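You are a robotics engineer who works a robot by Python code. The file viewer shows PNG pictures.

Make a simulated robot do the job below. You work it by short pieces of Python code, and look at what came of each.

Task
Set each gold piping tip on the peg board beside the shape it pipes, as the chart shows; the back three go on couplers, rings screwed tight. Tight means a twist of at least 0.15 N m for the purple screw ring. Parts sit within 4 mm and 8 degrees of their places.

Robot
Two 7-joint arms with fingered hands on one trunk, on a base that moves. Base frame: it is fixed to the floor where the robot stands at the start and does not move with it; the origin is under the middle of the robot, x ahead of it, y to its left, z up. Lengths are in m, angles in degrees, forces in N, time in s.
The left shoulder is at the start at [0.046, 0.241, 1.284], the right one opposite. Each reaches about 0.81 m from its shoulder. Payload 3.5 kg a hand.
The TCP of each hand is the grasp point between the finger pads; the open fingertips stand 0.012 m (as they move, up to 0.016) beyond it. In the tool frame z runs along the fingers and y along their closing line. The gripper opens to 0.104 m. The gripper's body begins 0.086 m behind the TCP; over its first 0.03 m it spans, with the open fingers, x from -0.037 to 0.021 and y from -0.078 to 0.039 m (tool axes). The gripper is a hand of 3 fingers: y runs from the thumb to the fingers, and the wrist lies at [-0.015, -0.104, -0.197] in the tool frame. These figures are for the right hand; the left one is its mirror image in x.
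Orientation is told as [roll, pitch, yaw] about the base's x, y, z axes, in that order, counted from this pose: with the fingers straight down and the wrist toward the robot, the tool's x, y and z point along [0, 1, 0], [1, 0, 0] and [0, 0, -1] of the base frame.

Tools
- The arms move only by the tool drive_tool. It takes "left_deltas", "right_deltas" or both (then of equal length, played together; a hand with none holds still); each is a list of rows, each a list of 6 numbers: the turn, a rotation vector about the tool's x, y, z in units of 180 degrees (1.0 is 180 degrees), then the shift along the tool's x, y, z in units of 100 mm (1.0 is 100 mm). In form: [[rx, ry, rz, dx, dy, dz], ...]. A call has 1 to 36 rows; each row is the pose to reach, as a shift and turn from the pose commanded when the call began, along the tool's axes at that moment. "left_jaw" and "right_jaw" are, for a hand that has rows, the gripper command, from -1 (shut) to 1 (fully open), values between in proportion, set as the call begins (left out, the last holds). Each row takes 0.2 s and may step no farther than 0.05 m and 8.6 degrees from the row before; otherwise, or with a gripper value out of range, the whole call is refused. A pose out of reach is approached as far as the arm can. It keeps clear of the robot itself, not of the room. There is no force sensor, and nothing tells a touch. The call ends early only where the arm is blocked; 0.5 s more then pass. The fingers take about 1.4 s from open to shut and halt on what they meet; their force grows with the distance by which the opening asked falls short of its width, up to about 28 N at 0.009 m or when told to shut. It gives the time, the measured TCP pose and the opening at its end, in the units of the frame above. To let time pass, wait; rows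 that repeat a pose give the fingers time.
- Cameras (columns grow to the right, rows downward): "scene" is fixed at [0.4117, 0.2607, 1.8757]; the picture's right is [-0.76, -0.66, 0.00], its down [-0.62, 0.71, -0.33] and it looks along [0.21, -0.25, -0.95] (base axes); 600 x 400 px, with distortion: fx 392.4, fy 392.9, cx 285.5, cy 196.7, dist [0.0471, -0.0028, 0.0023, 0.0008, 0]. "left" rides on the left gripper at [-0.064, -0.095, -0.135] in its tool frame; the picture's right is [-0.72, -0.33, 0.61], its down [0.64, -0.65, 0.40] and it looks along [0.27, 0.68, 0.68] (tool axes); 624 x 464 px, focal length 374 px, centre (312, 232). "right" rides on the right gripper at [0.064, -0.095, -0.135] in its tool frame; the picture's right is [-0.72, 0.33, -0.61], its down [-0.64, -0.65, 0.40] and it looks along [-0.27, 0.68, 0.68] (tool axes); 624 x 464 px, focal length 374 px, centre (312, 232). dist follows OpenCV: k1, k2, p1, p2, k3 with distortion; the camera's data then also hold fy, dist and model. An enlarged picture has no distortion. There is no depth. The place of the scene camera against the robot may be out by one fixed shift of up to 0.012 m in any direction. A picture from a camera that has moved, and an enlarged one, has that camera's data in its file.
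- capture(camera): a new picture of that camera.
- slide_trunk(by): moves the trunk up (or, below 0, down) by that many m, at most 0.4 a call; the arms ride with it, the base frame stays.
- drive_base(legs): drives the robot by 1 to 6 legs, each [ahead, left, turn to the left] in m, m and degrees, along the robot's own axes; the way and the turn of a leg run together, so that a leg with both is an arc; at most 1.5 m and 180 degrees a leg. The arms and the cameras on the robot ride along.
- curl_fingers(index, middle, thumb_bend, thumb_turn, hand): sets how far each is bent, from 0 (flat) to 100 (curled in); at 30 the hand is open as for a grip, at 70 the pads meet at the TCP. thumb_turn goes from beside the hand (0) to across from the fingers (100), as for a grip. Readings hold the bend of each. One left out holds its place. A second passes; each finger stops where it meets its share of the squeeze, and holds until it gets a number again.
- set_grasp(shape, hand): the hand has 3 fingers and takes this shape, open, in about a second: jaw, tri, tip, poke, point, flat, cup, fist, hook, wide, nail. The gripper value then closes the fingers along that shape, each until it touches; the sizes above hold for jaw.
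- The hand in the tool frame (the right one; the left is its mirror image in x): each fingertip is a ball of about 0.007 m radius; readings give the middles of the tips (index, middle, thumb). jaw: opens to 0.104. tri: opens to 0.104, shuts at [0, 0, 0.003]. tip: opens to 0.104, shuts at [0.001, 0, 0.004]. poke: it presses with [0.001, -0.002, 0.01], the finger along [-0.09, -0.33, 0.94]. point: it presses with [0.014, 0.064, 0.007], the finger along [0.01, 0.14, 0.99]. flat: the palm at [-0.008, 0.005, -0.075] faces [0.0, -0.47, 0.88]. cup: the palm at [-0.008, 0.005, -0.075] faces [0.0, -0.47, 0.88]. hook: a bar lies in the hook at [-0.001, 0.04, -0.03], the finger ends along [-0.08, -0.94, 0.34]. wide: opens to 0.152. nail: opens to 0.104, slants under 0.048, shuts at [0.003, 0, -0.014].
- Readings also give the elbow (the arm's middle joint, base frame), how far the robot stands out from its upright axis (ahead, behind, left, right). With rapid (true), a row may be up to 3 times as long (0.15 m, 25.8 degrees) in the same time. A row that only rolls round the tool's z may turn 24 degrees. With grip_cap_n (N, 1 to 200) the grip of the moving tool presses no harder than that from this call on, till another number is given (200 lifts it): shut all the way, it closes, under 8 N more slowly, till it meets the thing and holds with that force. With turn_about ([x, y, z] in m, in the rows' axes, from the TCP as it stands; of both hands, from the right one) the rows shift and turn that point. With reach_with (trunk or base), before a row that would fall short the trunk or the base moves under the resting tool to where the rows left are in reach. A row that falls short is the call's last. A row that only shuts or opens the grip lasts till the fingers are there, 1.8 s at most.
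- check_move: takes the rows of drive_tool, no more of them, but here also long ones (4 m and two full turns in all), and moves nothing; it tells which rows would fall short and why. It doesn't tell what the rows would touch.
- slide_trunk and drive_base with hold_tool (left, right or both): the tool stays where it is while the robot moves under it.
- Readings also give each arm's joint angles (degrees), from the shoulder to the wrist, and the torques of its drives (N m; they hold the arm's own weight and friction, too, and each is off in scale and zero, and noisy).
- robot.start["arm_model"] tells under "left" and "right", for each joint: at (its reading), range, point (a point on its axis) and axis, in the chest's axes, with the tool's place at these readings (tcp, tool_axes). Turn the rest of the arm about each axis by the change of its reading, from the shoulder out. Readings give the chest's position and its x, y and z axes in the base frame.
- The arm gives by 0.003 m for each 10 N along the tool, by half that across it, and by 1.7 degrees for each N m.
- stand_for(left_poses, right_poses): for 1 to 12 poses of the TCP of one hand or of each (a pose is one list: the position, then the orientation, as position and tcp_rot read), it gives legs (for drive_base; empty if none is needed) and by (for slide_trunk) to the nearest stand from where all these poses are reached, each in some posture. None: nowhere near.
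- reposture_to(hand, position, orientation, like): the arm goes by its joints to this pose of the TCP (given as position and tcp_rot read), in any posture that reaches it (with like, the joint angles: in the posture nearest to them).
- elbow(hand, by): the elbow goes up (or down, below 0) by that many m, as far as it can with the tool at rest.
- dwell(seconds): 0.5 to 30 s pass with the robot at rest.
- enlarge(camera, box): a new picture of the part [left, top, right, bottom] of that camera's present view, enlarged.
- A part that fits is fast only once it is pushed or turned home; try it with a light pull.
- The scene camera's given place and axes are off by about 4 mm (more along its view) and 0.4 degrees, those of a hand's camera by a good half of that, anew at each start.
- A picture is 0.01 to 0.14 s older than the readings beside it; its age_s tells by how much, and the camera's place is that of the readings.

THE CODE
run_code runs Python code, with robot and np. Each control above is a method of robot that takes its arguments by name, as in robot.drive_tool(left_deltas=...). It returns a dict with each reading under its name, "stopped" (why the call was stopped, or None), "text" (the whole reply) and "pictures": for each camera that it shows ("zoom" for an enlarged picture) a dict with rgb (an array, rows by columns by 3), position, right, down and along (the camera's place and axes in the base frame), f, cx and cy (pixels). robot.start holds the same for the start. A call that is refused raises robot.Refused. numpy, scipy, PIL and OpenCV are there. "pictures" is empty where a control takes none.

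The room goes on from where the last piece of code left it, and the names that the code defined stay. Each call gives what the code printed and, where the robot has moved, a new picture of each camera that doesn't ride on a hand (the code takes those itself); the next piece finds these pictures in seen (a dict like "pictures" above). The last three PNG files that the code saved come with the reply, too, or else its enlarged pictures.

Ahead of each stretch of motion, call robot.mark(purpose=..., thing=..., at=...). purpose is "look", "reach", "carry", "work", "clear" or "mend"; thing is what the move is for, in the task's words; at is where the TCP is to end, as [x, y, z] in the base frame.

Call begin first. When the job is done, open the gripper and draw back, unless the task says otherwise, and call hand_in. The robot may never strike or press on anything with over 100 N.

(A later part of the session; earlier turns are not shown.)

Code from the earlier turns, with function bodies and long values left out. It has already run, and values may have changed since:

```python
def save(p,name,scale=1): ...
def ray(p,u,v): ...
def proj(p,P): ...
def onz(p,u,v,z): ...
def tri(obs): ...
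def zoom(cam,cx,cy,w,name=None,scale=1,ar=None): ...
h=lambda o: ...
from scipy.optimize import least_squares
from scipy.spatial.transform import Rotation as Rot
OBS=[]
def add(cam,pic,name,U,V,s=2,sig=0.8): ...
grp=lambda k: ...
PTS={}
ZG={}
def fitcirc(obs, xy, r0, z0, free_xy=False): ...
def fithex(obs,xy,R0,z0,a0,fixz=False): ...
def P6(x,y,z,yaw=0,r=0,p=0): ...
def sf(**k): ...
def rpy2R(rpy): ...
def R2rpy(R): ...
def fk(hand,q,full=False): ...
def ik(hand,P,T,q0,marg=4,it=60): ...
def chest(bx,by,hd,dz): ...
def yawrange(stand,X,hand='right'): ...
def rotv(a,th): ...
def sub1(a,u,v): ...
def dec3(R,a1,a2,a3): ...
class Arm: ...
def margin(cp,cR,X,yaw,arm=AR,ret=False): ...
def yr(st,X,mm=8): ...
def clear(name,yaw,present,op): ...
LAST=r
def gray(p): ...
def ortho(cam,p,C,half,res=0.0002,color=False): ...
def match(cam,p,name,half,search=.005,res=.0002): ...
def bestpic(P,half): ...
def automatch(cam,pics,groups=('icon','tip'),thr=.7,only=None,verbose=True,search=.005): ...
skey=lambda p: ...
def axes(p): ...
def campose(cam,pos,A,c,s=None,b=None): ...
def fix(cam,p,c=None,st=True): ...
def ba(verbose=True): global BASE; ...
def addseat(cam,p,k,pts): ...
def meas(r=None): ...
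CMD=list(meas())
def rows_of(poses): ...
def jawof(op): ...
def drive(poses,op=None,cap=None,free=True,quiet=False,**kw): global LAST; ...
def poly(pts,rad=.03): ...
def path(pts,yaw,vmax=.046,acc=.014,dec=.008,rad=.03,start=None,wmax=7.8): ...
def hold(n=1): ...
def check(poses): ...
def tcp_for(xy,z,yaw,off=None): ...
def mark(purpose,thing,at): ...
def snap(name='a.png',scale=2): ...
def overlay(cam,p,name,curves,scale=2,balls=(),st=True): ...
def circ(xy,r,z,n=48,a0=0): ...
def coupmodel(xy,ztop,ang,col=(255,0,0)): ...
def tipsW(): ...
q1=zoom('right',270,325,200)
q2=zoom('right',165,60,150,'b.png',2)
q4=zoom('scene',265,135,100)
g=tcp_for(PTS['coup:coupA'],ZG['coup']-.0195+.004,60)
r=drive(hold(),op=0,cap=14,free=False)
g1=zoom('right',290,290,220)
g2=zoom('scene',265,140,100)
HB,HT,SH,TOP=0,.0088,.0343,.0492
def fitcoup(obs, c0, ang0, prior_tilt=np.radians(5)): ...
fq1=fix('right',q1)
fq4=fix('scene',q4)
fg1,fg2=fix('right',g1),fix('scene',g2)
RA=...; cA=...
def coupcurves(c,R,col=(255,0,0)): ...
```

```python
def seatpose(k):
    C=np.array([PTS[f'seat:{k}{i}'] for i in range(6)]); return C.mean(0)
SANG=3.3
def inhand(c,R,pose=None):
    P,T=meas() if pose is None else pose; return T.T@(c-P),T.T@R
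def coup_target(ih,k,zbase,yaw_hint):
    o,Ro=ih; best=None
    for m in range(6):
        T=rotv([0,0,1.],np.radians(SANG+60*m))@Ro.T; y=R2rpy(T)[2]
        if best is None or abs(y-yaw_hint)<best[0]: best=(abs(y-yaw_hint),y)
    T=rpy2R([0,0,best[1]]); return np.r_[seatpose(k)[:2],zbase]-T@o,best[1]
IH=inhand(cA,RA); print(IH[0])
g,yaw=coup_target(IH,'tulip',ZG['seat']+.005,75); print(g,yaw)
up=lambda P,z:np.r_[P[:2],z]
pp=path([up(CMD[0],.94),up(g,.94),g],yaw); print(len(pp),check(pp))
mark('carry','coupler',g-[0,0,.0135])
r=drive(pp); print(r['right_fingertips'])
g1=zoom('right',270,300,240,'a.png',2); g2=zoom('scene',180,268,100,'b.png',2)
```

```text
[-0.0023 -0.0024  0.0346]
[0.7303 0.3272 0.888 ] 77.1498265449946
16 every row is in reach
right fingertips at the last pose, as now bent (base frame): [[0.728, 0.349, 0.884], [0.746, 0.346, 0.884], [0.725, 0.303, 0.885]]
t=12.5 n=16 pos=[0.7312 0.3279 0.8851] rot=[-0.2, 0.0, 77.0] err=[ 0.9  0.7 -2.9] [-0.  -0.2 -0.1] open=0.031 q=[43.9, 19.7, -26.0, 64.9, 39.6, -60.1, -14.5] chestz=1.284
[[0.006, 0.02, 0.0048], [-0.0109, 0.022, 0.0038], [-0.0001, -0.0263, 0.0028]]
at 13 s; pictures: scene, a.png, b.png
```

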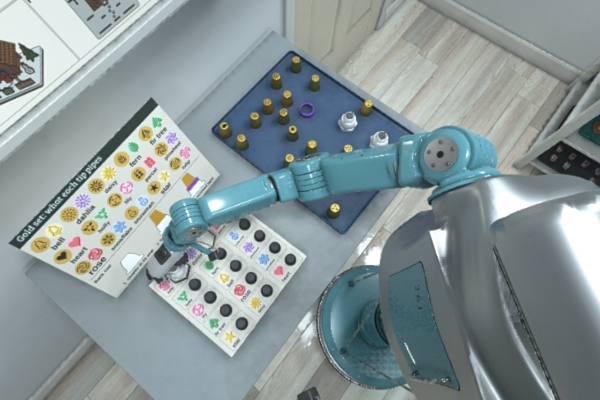

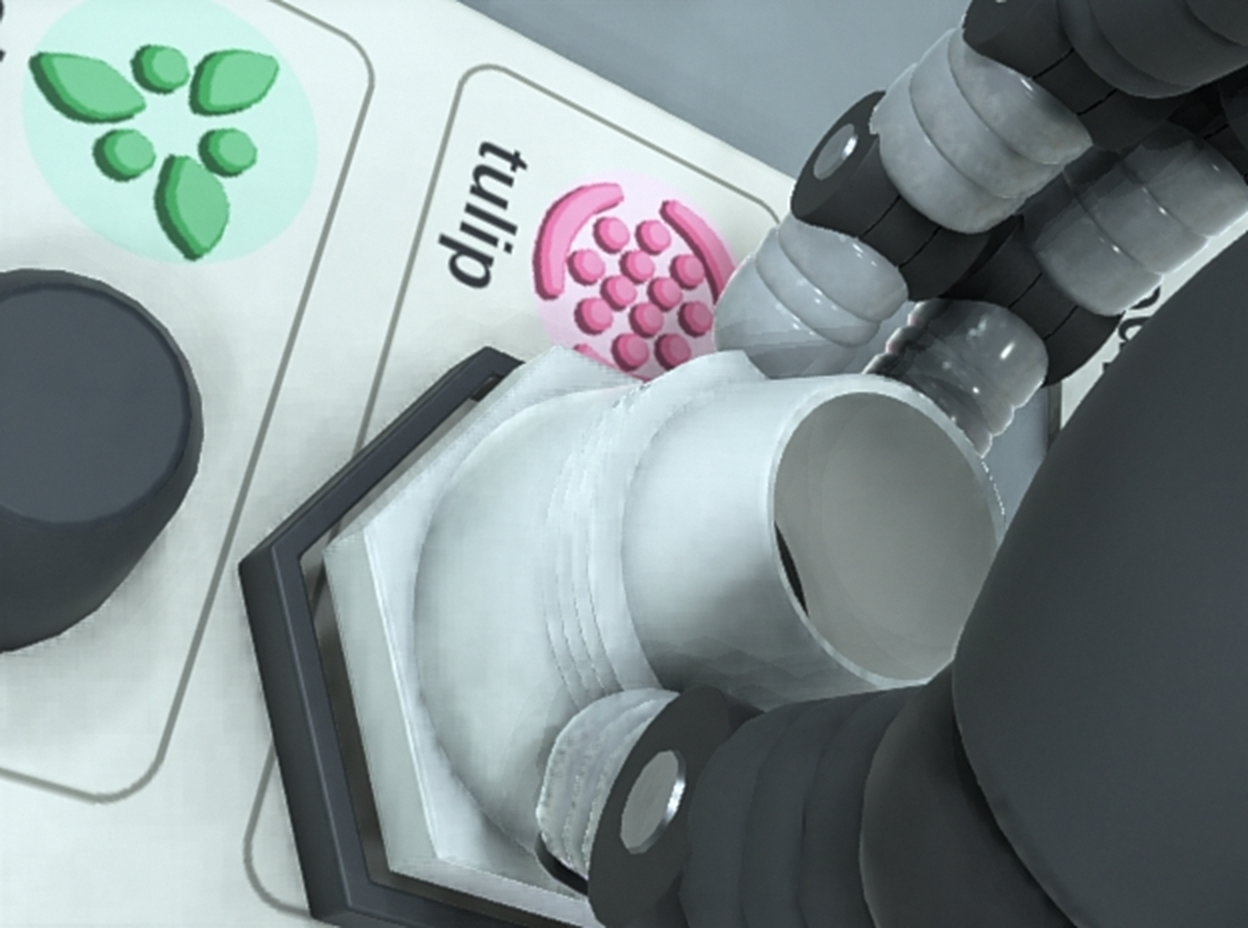

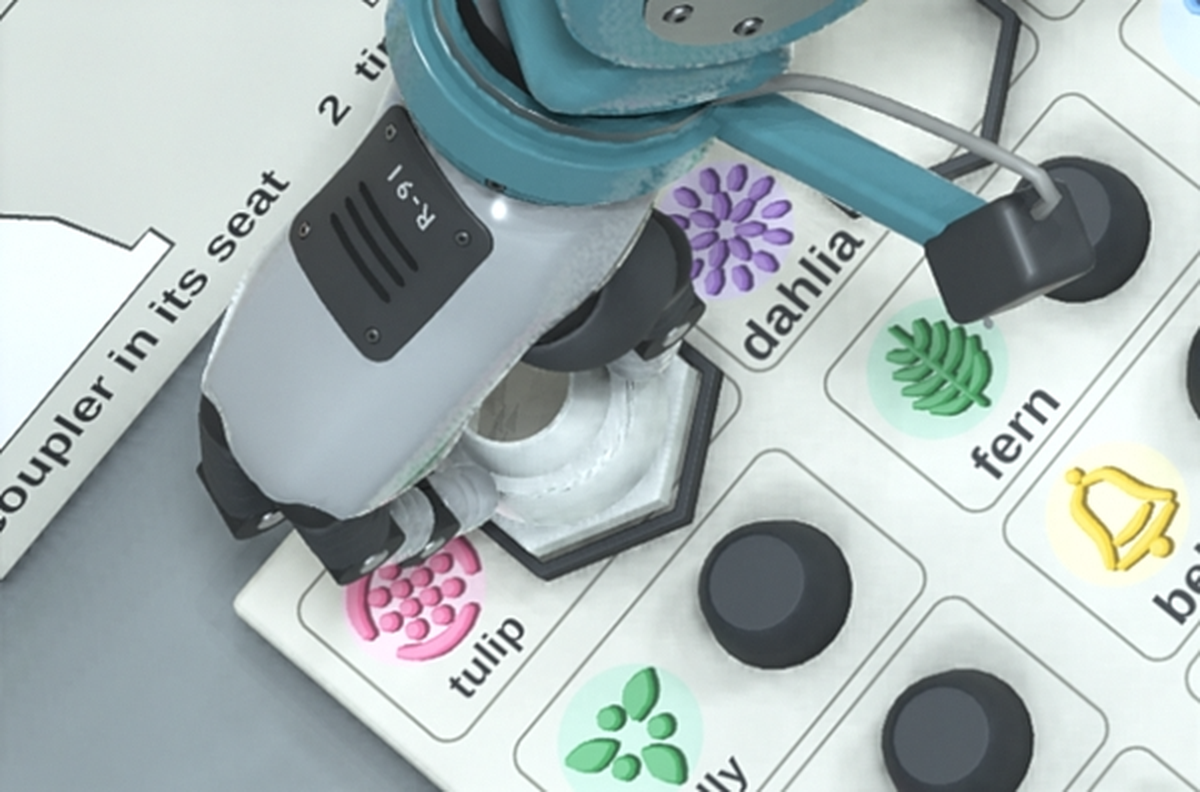

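```python
addseat('right',g1,'tulip',[(486,346),(272,548),(350,912)])
g3=zoom('right',130,230,260)
automatch('right',[g1,g3],('icon',),only=['icon:holly','icon:lily','icon:fir'],thr=.85)
ba()
fg1,fg2=fix('right',g1),fix('scene',g2)
cA,RA=fitcoup([(fg1,'c',HT,.0292,[(558,346),(363,529),(437,860)]),(fg1,'c',HB,.0292,[(325,549),(389,872)]),(fg1,'o',TOP,.012,[(774,500),(800,420),(860,392),(815,625),(890,679),(970,460)]),(fg2,'c',HB,.0292,[(538,558),(675,505)])],[*seatpose('tulip')[:2],.851],3.3)
sp=seatpose('tulip'); print(sp,(cA-sp)*1e3)
sc=[(circ(sp,.0332,sp[2],6,SANG),(0,255,0)),(circ(sp,.0300,sp[2],6,SANG),(0,255,0))]
overlay('right',g1,'a.png',coupcurves(cA,RA)+sc); overlay('scene',g2,'b.png',coupcurves(cA,RA)+sc)
```

```text
right icon:holly:0.98(-1.8,-0.4) icon:lily:0.96(-1.7,-0.5)
rms 0.5 base [ 1.2614 -1.9502] -0.006
scene [0.04 0.02 0.04] [-4.9 -8.5  3.5]
left [ 0.03  0.12 -0.04] [ 0.7  0.3 -2.2]
right [-0.13 -0.06 -0.13] [-0.3 -1.3  1.7]
{'coup': 0.876, 'icon': 0.8405, 'peg': 0.8628, 'ring': 0.8413, 'tip': 0.8716, 'seat': 0.8492} sd z 0.0017 sd xy [0.0015 0.0014] sd cam [0.0012 0.0013 0.0014]
stations [([0.0, 0.01, 0.02], [-0.3, 0.1, -0.0]), ([-0.0, 0.01, 0.07], [-0.1, 0.0, 0.3]), ([0.01, -0.01, -0.08], [0.3, 0.1, -0.2])]
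base [0.7314 0.3238 0.8523] tilt [ 1.06 -0.53] ang 3.18 rms mm 0.36
[0.7315 0.3238 0.8492] [-0.0771  0.0035  3.1295]
at 13 s; pictures: a.png, b.png
```

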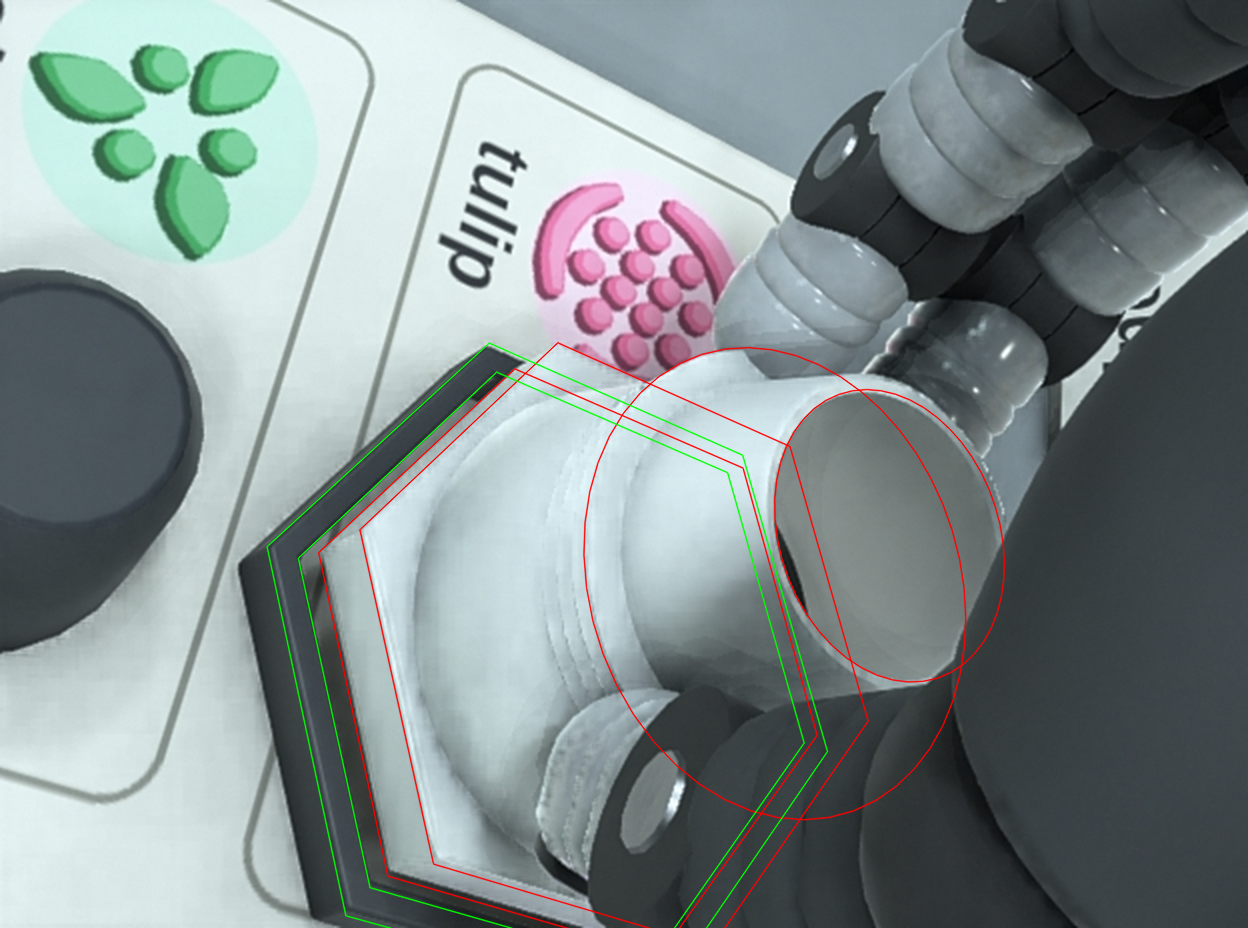

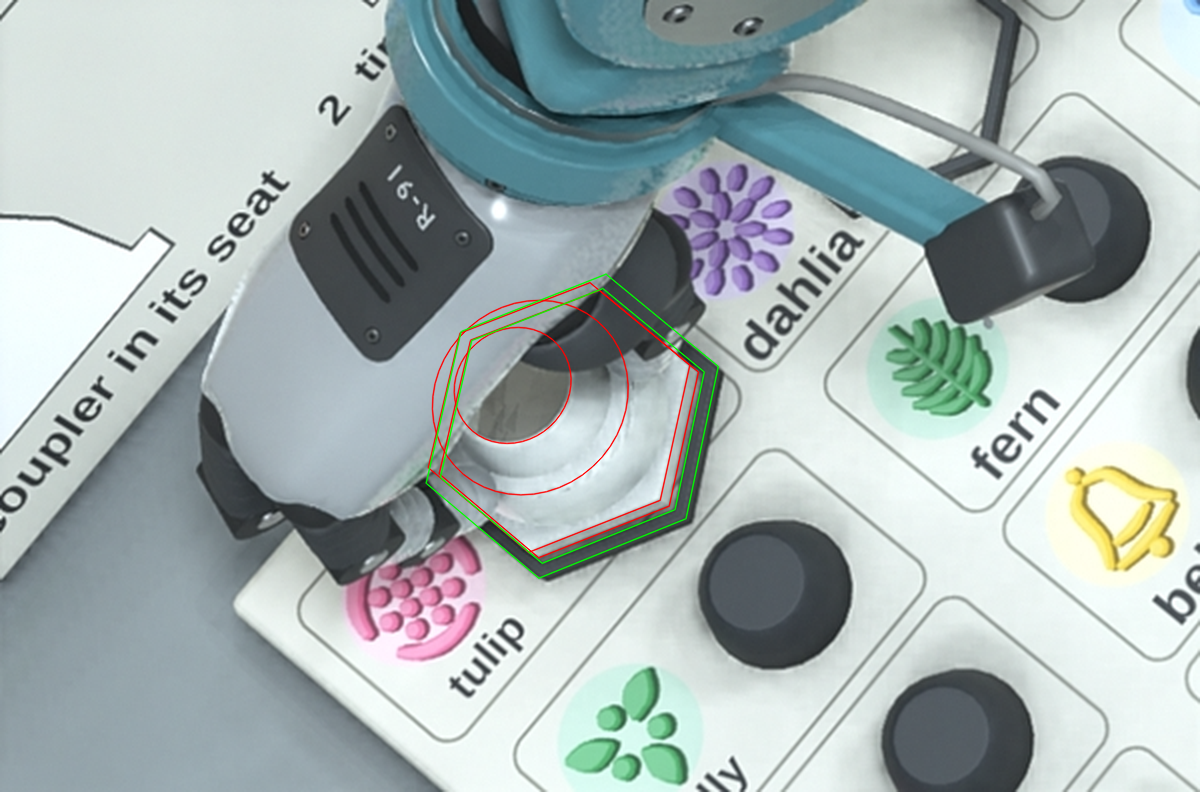

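```python
def rel(d,n,dyaw=0):
    P,R=CMD; out=[]
    for i in range(1,n+1):
        u=i/n; u=.5*u+.5*u*u*(3-2*u); out.append((P+np.array(d)*u,rotv([0,0,1.],np.radians(dyaw*u))@R))
    return out
r=drive(rel([0,0,-.0122],4),free=False); print(r['right_fingertips'],r['right_joint torques'])
g1=zoom('right',270,300,240,'a.png',2)
```

```text
t=13.6 n=4 pos=[0.731  0.3273 0.8752] rot=[-0.2, -0.1, 77.0] err=[ 0.3 -0.2  0.5] [ 0.1 -0.2 -0.1] open=0.031 q=[43.6, 19.2, -26.1, 62.8, 39.7, -58.3, -15.6] chestz=1.284
[[0.006, 0.02, 0.0048], [-0.0109, 0.022, 0.0038], [-0.0001, -0.0263, 0.0028]] [13.19, 1.31, 2.43, 4.54, 0.28, 0.62, 0.06]
at 14 s; pictures: scene, a.png
```

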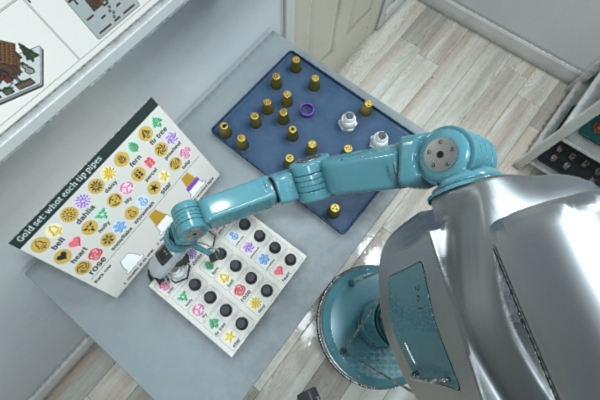

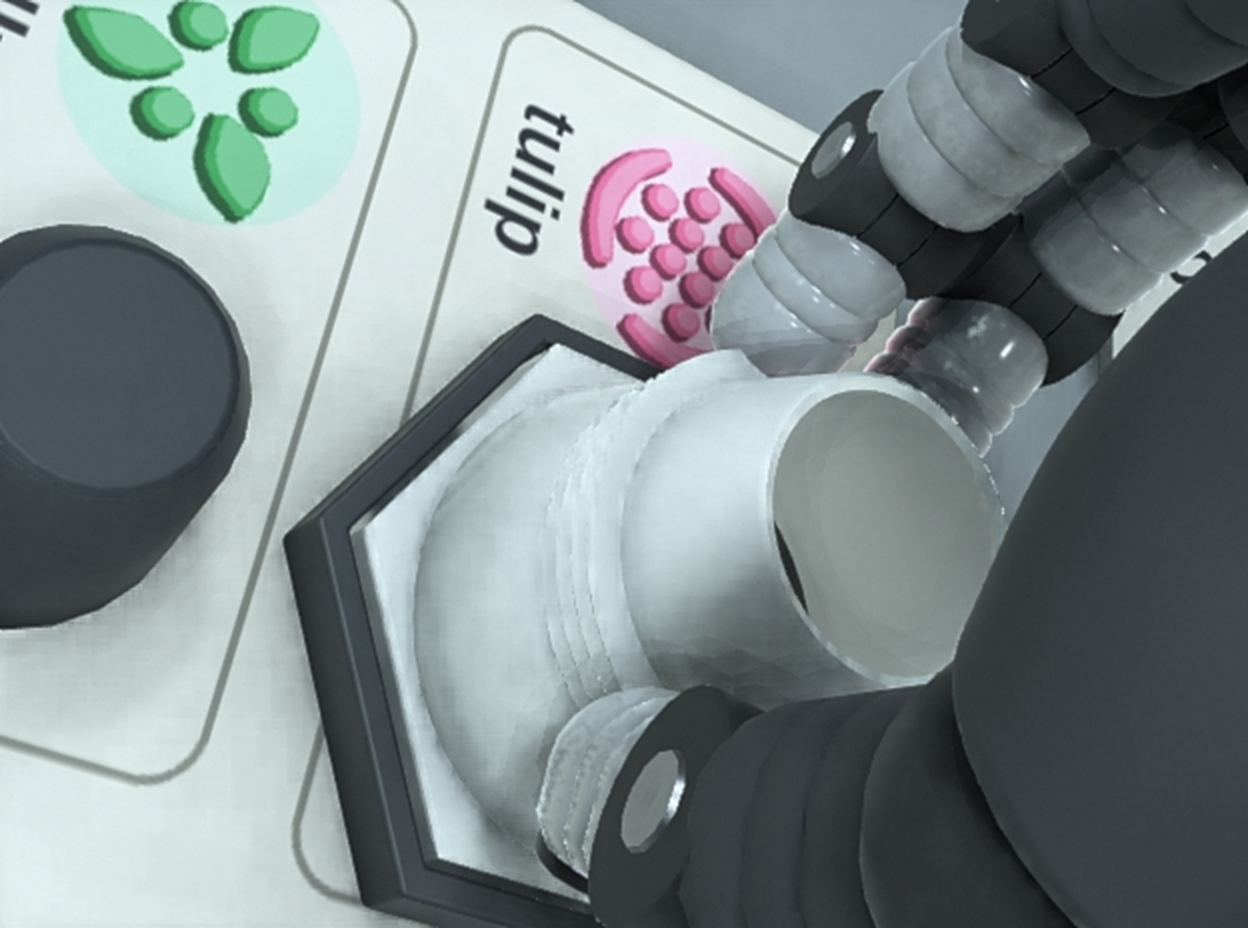

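```python
r=drive(rel([0,0,-.0018],1),free=False); print(r['right_joint torques'])
g1=zoom('right',270,300,240,'a.png',1)
mark('clear','coupler',up(CMD[0],.94))
r=drive(hold(),op=.058,free=False)
OFF=np.array([-.0023,-.0018,0])
g=tcp_for(PTS['coup:coupB'],.8605,40)
pp=path([up(CMD[0],.94),up(g,.94),g+[0,0,.03]],40); print(len(pp),check(pp))
mark('reach','coupler',g)
r=drive(pp)
g2=zoom('scene',190,260,100,'b.png',1.5)
q1=zoom('right',280,310,240)
overlay('right',q1,'c.png',coupmodel(PTS['coup:coupB'],ZG['coup'],38.2),st=False)
```

```text
t=14.1 n=1 pos=[0.7302 0.3271 0.8747] rot=[-0.2, -0.2, 77.0] err=[-0.5 -0.4  1.8] [ 0.2 -0.2 -0.1] open=0.0311 q=[43.6, 19.1, -26.1, 62.6, 39.7, -58.0, -15.8] chestz=1.284
[12.28, 1.07, 2.09, 3.76, 0.28, 0.47, 0.02]
t=15.4 n=1 pos=[0.7305 0.3271 0.8732] rot=[-0.2, -0.1, 77.0] err=[-0.2 -0.4  0.3] [ 0.1 -0.2 -0.1] open=0.0569 q=[43.5, 19.1, -26.1, 62.5, 39.7, -57.9, -15.8] chestz=1.284
21 every row is in reach
right fingertips at the last pose, as now bent (base frame): [[0.691, -0.282, 0.887], [0.704, -0.295, 0.887], [0.641, -0.333, 0.888]]
t=19.9 n=21 pos=[ 0.668  -0.3097  0.89  ] rot=[0.1, 0.1, 40.1] err=[-1.4 -0.3 -0.5] [0.  0.1 0.1] open=0.0576 q=[-48.5, 13.0, 68.3, 107.2, 78.8, -64.5, -48.0] chestz=1.286
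at 20 s; pictures: scene, a.png, b.png, c.png
```

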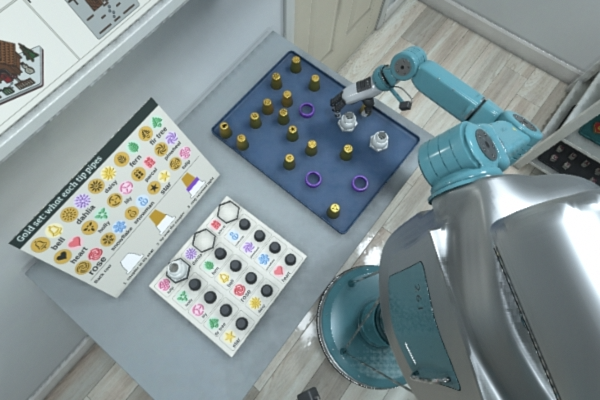

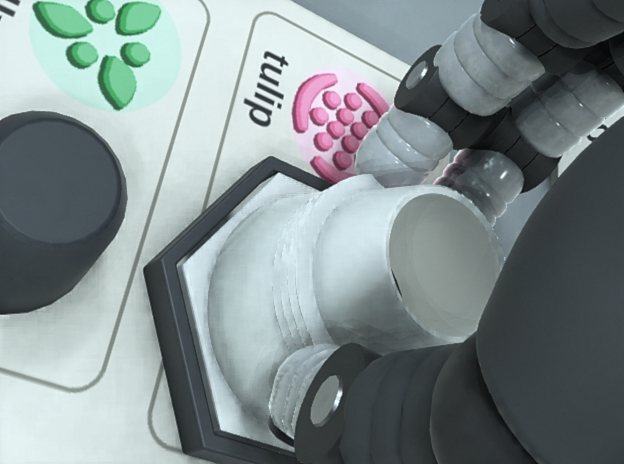

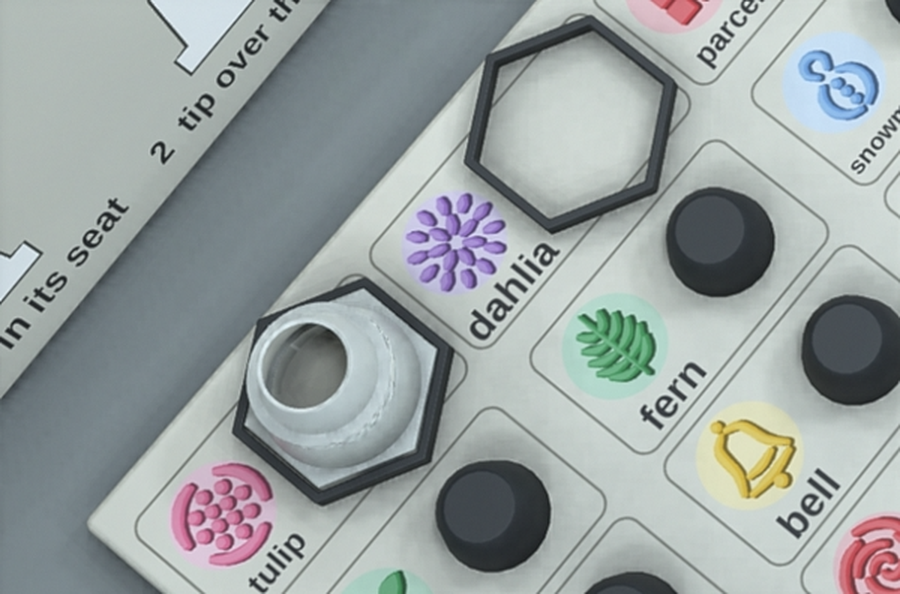

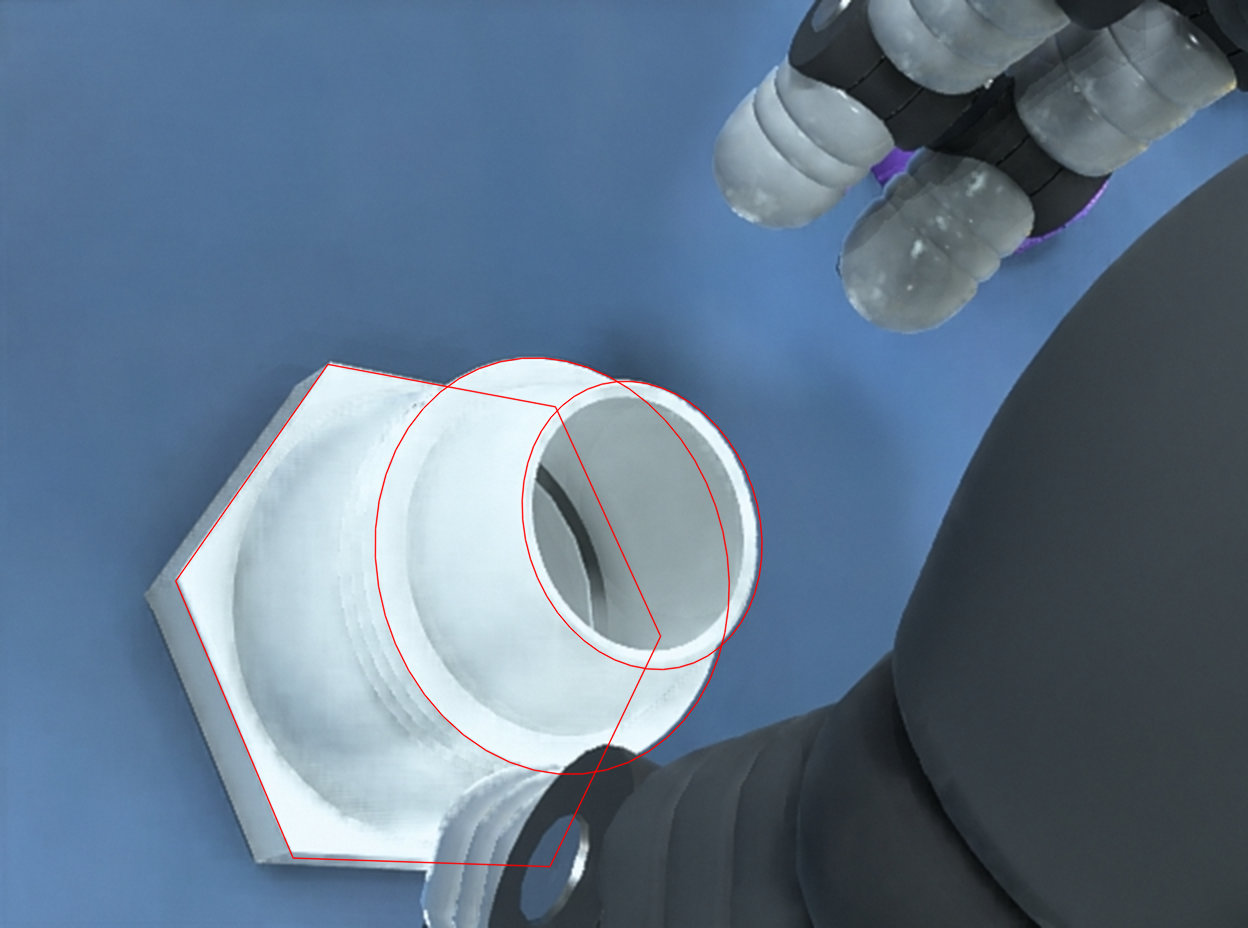

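```python
add('right',q1,'coup:coupB',638,523.5,sig=1.2)
automatch('right',[snap(None)],('tip',),thr=.9)
print(LAST['right_elbow'])
r=drive(path([g+[.0005,0,0]],40,dec=.006))
r=drive(hold(),op=0,cap=14,free=False); print(r['right_fingertips'])
g1=zoom('right',270,300,240,'a.png',2); g2=zoom('scene',347,122,100,'b.png',2)
```

```text
right tip:lily:0.90(0.2,0.1) tip:pinwheel:0.97(0.5,0.2)
[0.3217, -0.359, 1.1028]
t=21.0 n=4 pos=[ 0.67   -0.3094  0.8623] rot=[0.1, 0.2, 40.1] err=[0.1 0.  1.8] [-0.1  0.2  0.1] open=0.0576 q=[-46.1, 12.8, 65.3, 103.1, 77.4, -62.1, -51.4] chestz=1.286
t=22.5 n=1 pos=[ 0.6702 -0.3094  0.8627] rot=[0.1, 0.2, 40.1] err=[0.3 0.  1.5] [-0.   0.2  0.1] open=0.0333 q=[-46.1, 12.8, 65.3, 103.1, 77.3, -62.1, -51.3] chestz=1.286
[[0.0069, 0.0202, 0.0026], [-0.0116, 0.0209, 0.0043], [-0.0005, -0.0267, 0.0033]]
at 23 s; pictures: scene, a.png, b.png
```

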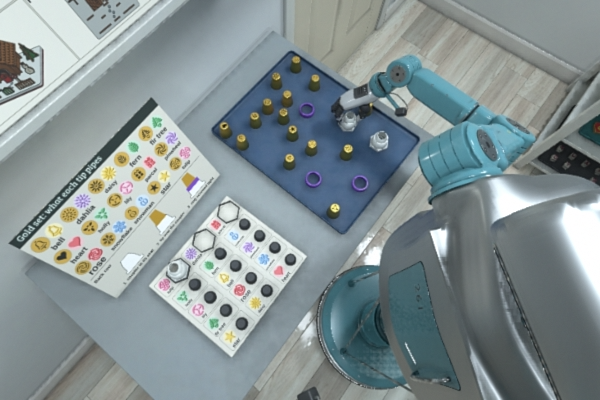

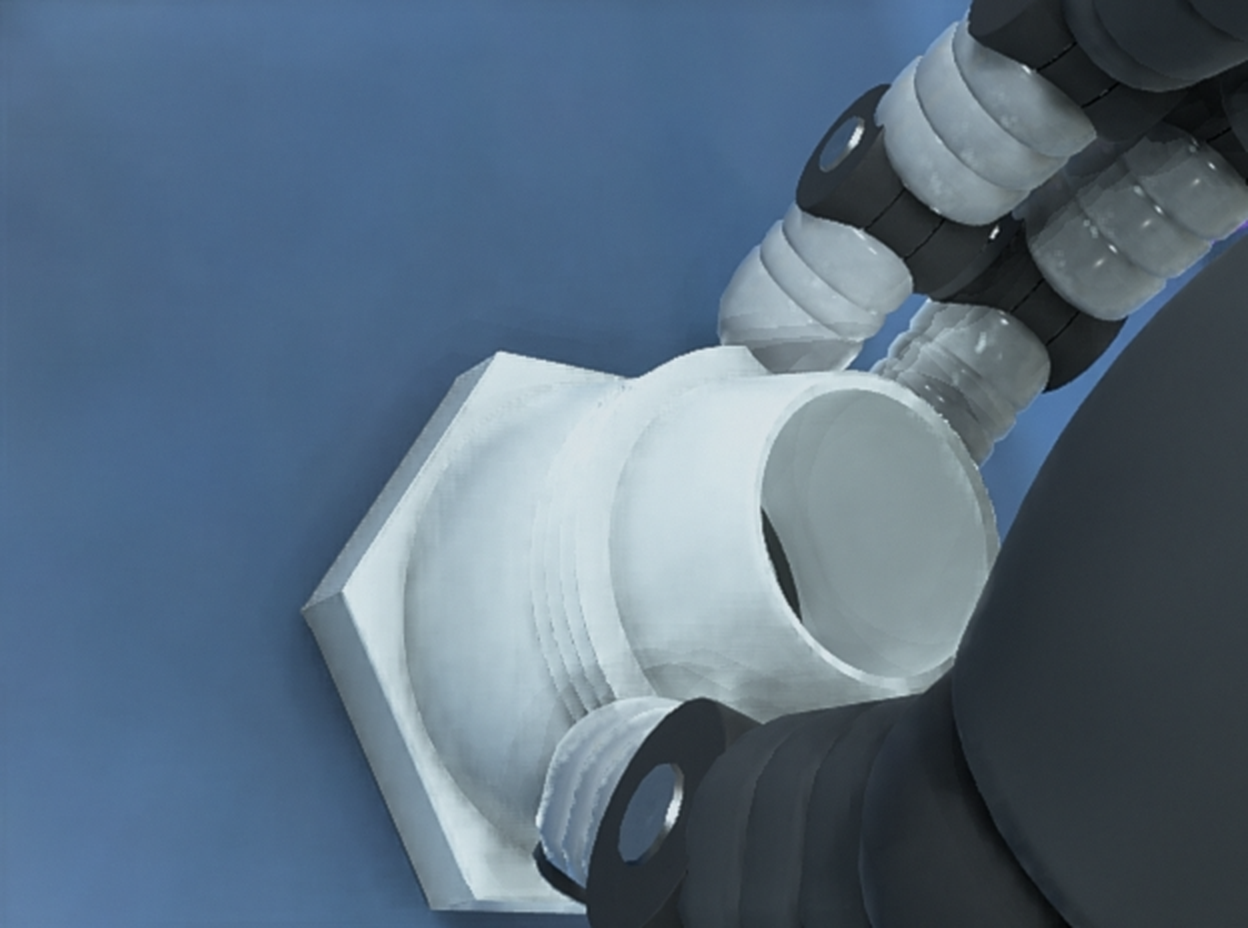

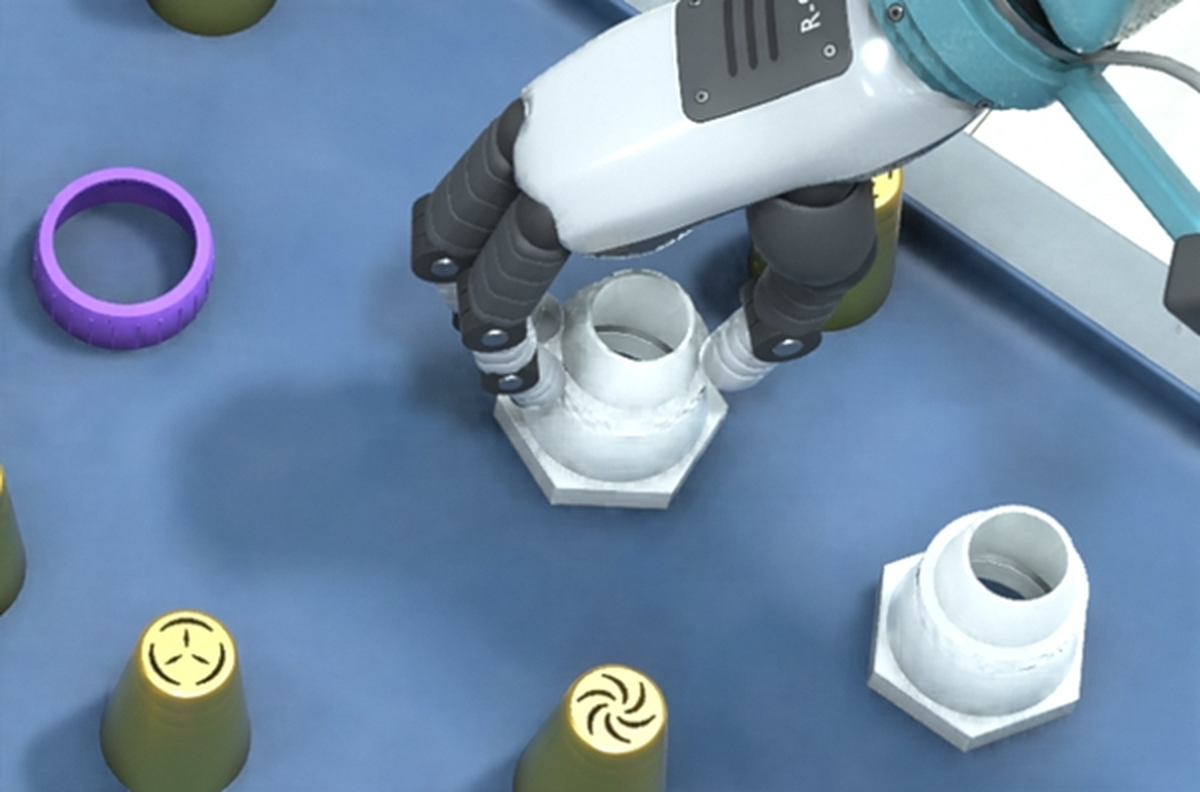

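```python
fg1,fg2=fix('right',g1),fix('scene',g2)
cB,RB=fitcoup([(fg1,'c',HT,.0292,[(498,352),(342,591),(471,903)]),(fg1,'c',HB,.0292,[(302,610),(432,909)]),(fg1,'o',TOP,.012,[(761,490),(790,418),(855,389),(805,628),(890,678),(965,455)]),(fg2,'c',HB,.0292,[(552,504),(667,508)]),(fg2,'c',HT,.0292,[(554,487),(670,492),(728,405),(497,397)])],[.67,-.312,.827],38.2)
IH=inhand(cB,RB); print(IH[0])
g,yaw=coup_target(IH,'dahlia',ZG['seat']+.005,65); print(g,yaw)
pp=path([up(CMD[0],.94),up(g,.94),g],yaw); print(len(pp),check(pp))
mark('carry','coupler',g-[0,0,.0135])
r=drive(pp); print(r['right_fingertips'])
g1=zoom('right',270,300,240,'a.png',2); g2=zoom('scene',205,240,100,'b.png',2)
```

```text
base [ 0.6684 -0.3124  0.8282] tilt [ 1.32 -0.76] ang 39.08 rms mm 0.28
[-0.0012 -0.0032  0.0345]
[0.7372 0.2272 0.8887] 64.31647216423083
19 every row is in reach
right fingertips at the last pose, as now bent (base frame): [[0.741, 0.249, 0.886], [0.757, 0.241, 0.885], [0.726, 0.204, 0.886]]
t=26.8 n=19 pos=[0.7366 0.2272 0.8881] rot=[0.1, 0.0, 64.2] err=[-0.6 -0.  -0.6] [ 0.   0.1 -0.1] open=0.0271 q=[24.6, 24.8, -10.5, 90.2, 29.9, -68.9, -3.2] chestz=1.2857
[[0.0057, 0.018, 0.0042], [-0.0105, 0.0194, 0.0031], [-0.0004, -0.0225, 0.003]]
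at 27 s; pictures: scene, a.png, b.png
```

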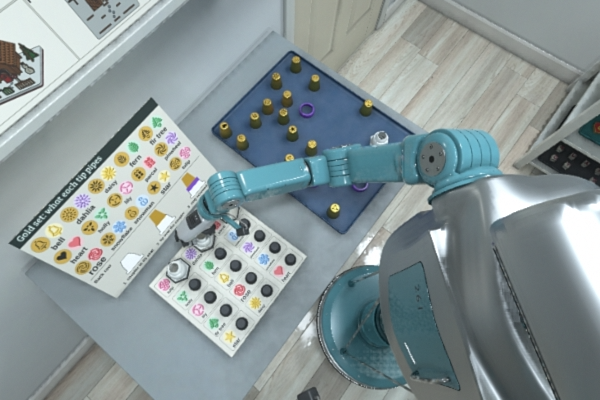

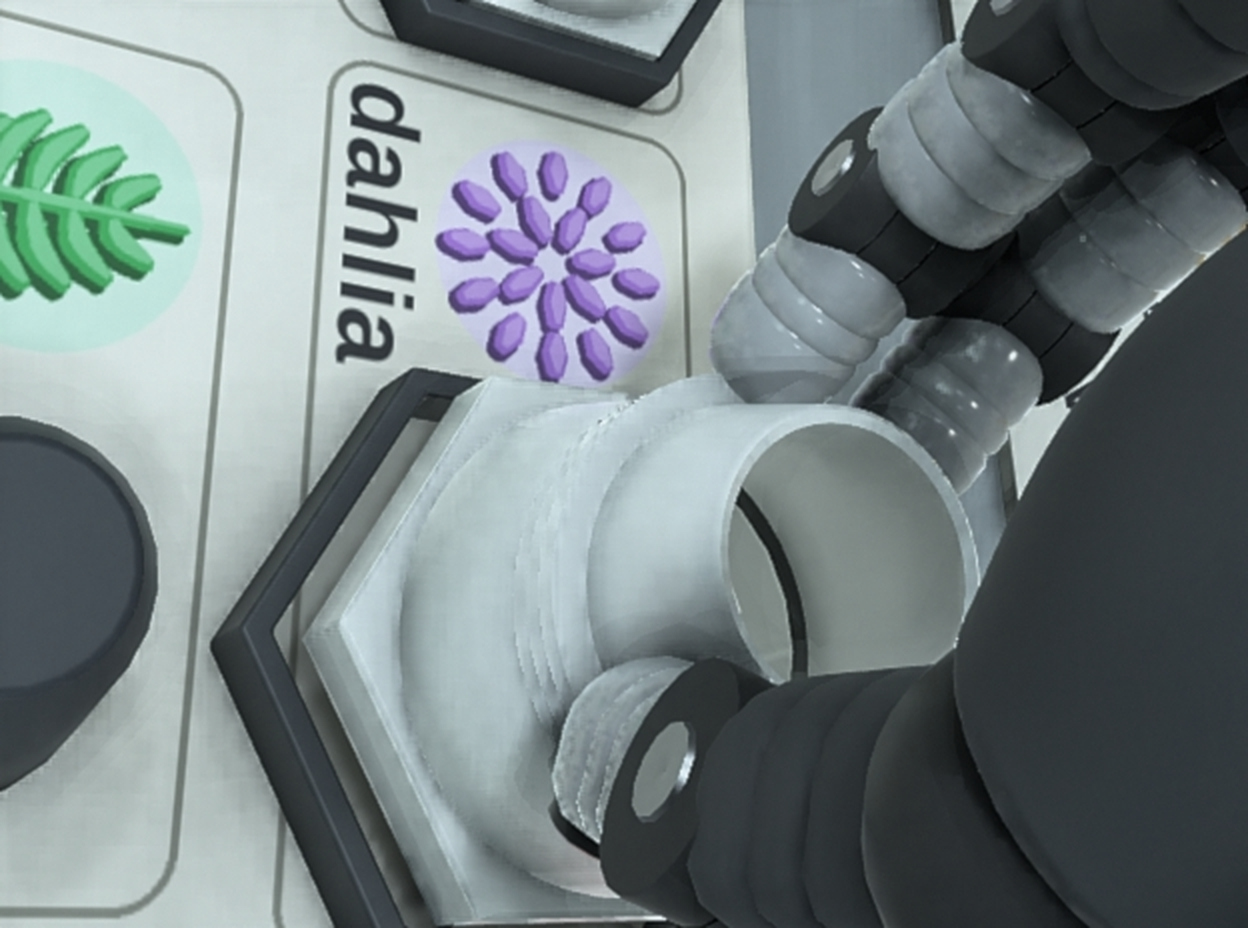

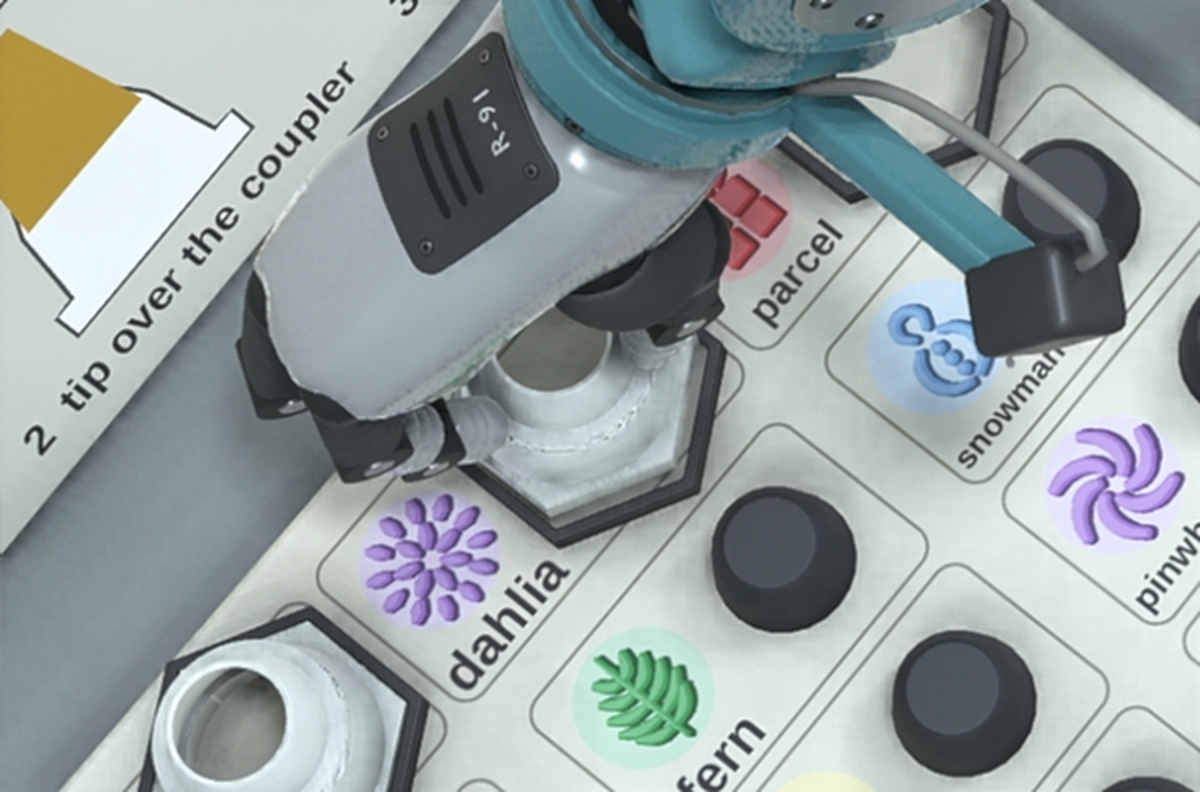

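```python
addseat('right',g1,'dahlia',[(414,368),(243,626)])
g3=zoom('right',130,230,260)
automatch('right',[g1,g3],('icon',),only=['icon:dahlia','icon:fern','icon:bell','icon:holly'],thr=.9)
ba(False)
fg1,fg2=fix('right',g1),fix('scene',g2)
cB,RB=fitcoup([(fg1,'c',HT,.0292,[(493,377),(337,626),(477,917)]),(fg1,'c',HB,.0292,[(304,637),(439,922)]),(fg1,'o',TOP,.012,[(727,545),(755,462),(830,423),(920,470),(964,590),(750,645)]),(fg2,'c',HB,.0292,[(552,517),(675,463)]),(fg2,'o',TOP,.012,[(550,391),(598,368),(510,372)])],[*seatpose('dahlia')[:2],.851],3.3,np.radians(10))
sp=seatpose('dahlia'); print(sp,(cB-sp)*1e3)
sc=[(circ(sp,.0332,sp[2],6,SANG),(0,255,0)),(circ(sp,.0300,sp[2],6,SANG),(0,255,0))]
overlay('right',g1,'a.png',coupcurves(cB,RB)+sc); overlay('scene',g2,'b.png',coupcurves(cB,RB)+sc)
```

```text
right icon:bell:0.96(-0.2,-1.7) icon:dahlia:0.99(-0.5,-1.8) icon:fern:0.97(-0.2,-1.8)
base [0.7396 0.2243 0.8515] tilt [ 4.77 -4.69] ang 5.19 rms mm 0.34
[0.7369 0.2238 0.8494] [2.7218 0.5379 2.0607]
at 27 s; pictures: a.png, b.png
```

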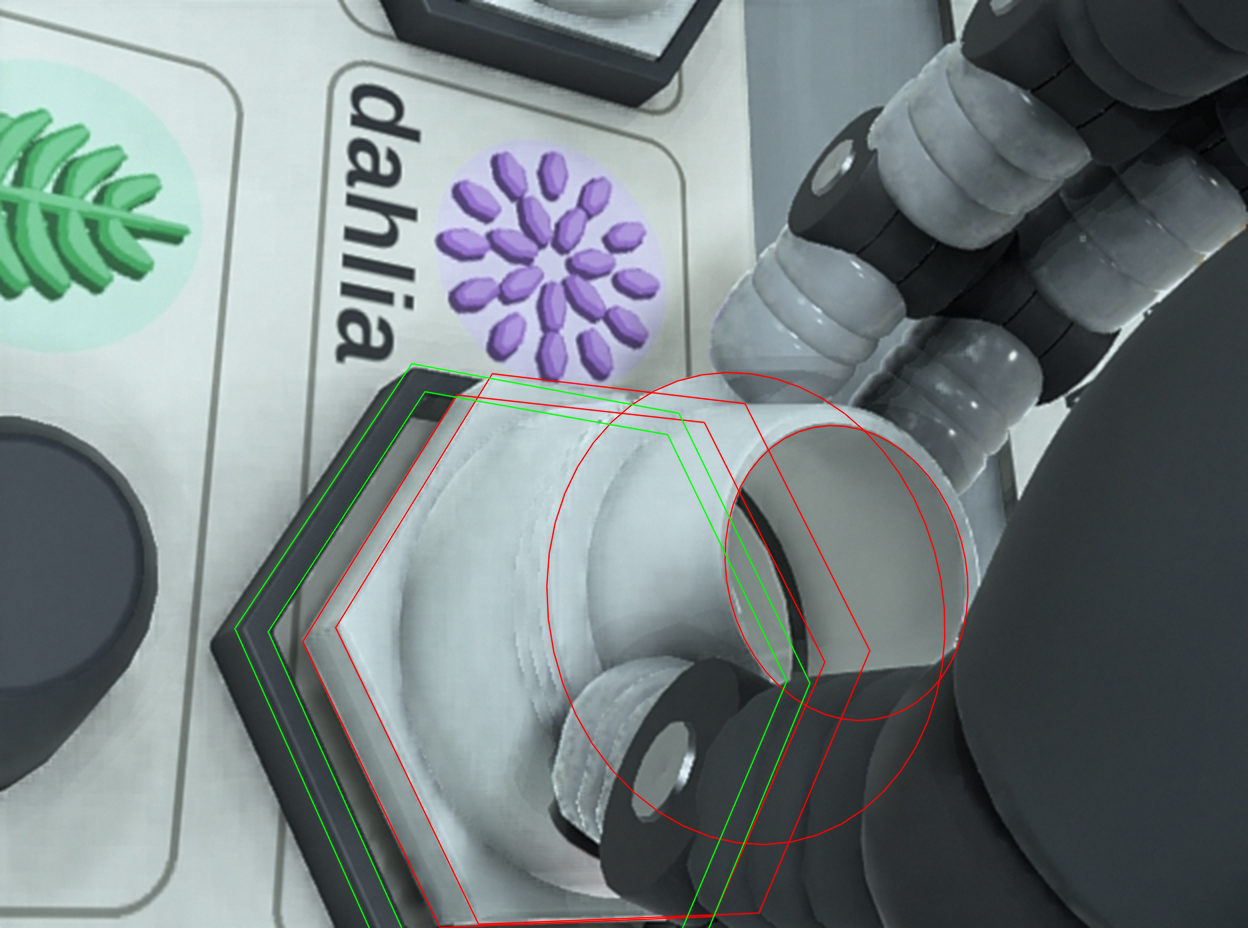

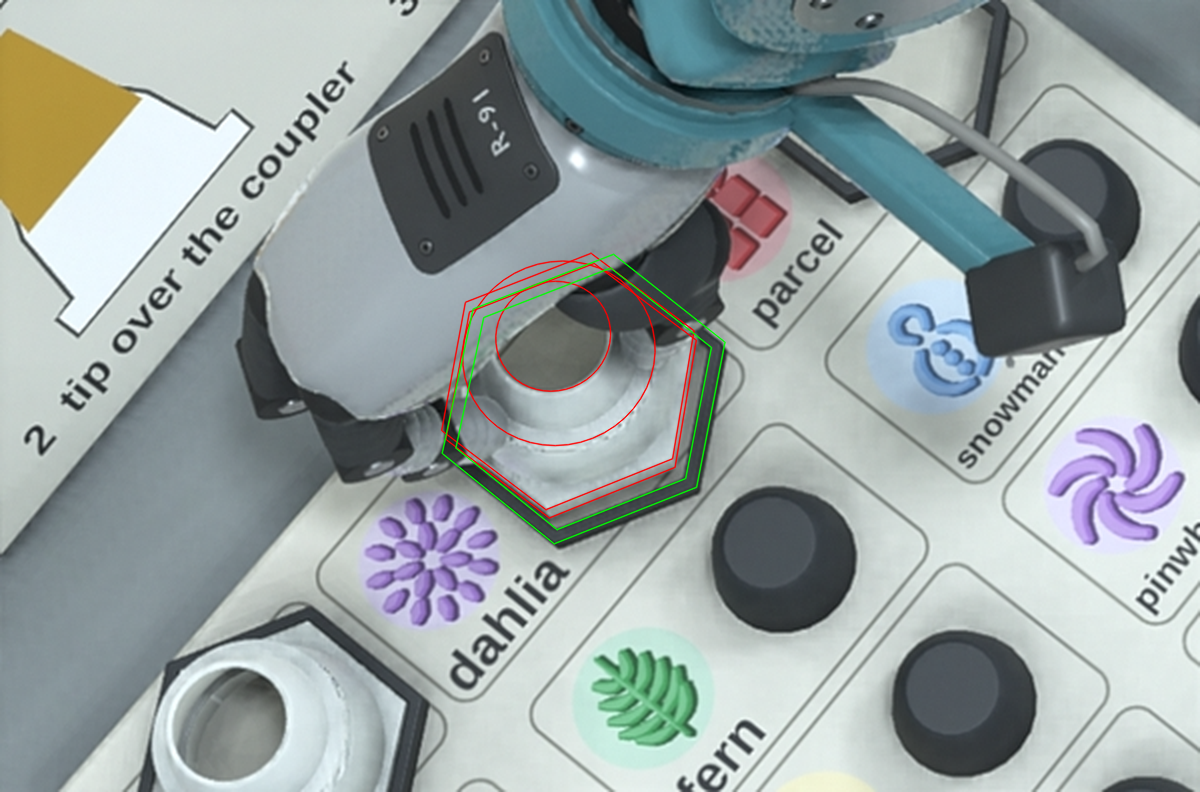

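```python
BIAS=Rot.from_rotvec(np.radians([.8,-.55,0])).as_matrix()
def correct(c,R,k,dz,n):
    sp=seatpose(k); Rt=BIAS.T@R
    a=np.degrees(np.arctan2(Rt[1,0],Rt[0,0])); a=SANG+60*np.round((a-SANG)/60)
    rv=Rot.from_matrix(rotv([0,0,1.],np.radians(a))@Rt.T).as_rotvec(); d=np.r_[sp[:2]-c[:2],dz]; P,T=CMD; arm=meas()[0]-c; out=[]
    print('turn',np.degrees(rv),'shift',d*1e3)
    for i in range(1,n+1):
        u=i/n; D=Rot.from_rotvec(rv*u).as_matrix(); out.append((P+d*u+D@arm-arm,D@T))
    return out
r=drive(correct(cB,RB,'dahlia',.0005,3),free=False); print(r['right_fingertips'])
g1=zoom('right',270,300,240,'a.png',2); g2=zoom('scene',205,240,100,'b.png',2)
```

```text
turn [-3.9003  4.2048 -1.8986] shift [-2.7218 -0.5379  0.5   ]
t=27.8 n=3 pos=[0.7381 0.2304 0.8907] rot=[1.7, 5.4, 62.6] err=[1.  1.2 1.9] [-0.2 -0.3  0.2] open=0.0271 q=[29.1, 23.9, -11.7, 85.7, 30.2, -74.5, -1.6] chestz=1.2857
[[0.0057, 0.018, 0.0042], [-0.0105, 0.0194, 0.0031], [-0.0004, -0.0225, 0.003]]
at 28 s; pictures: scene, a.png, b.png
```

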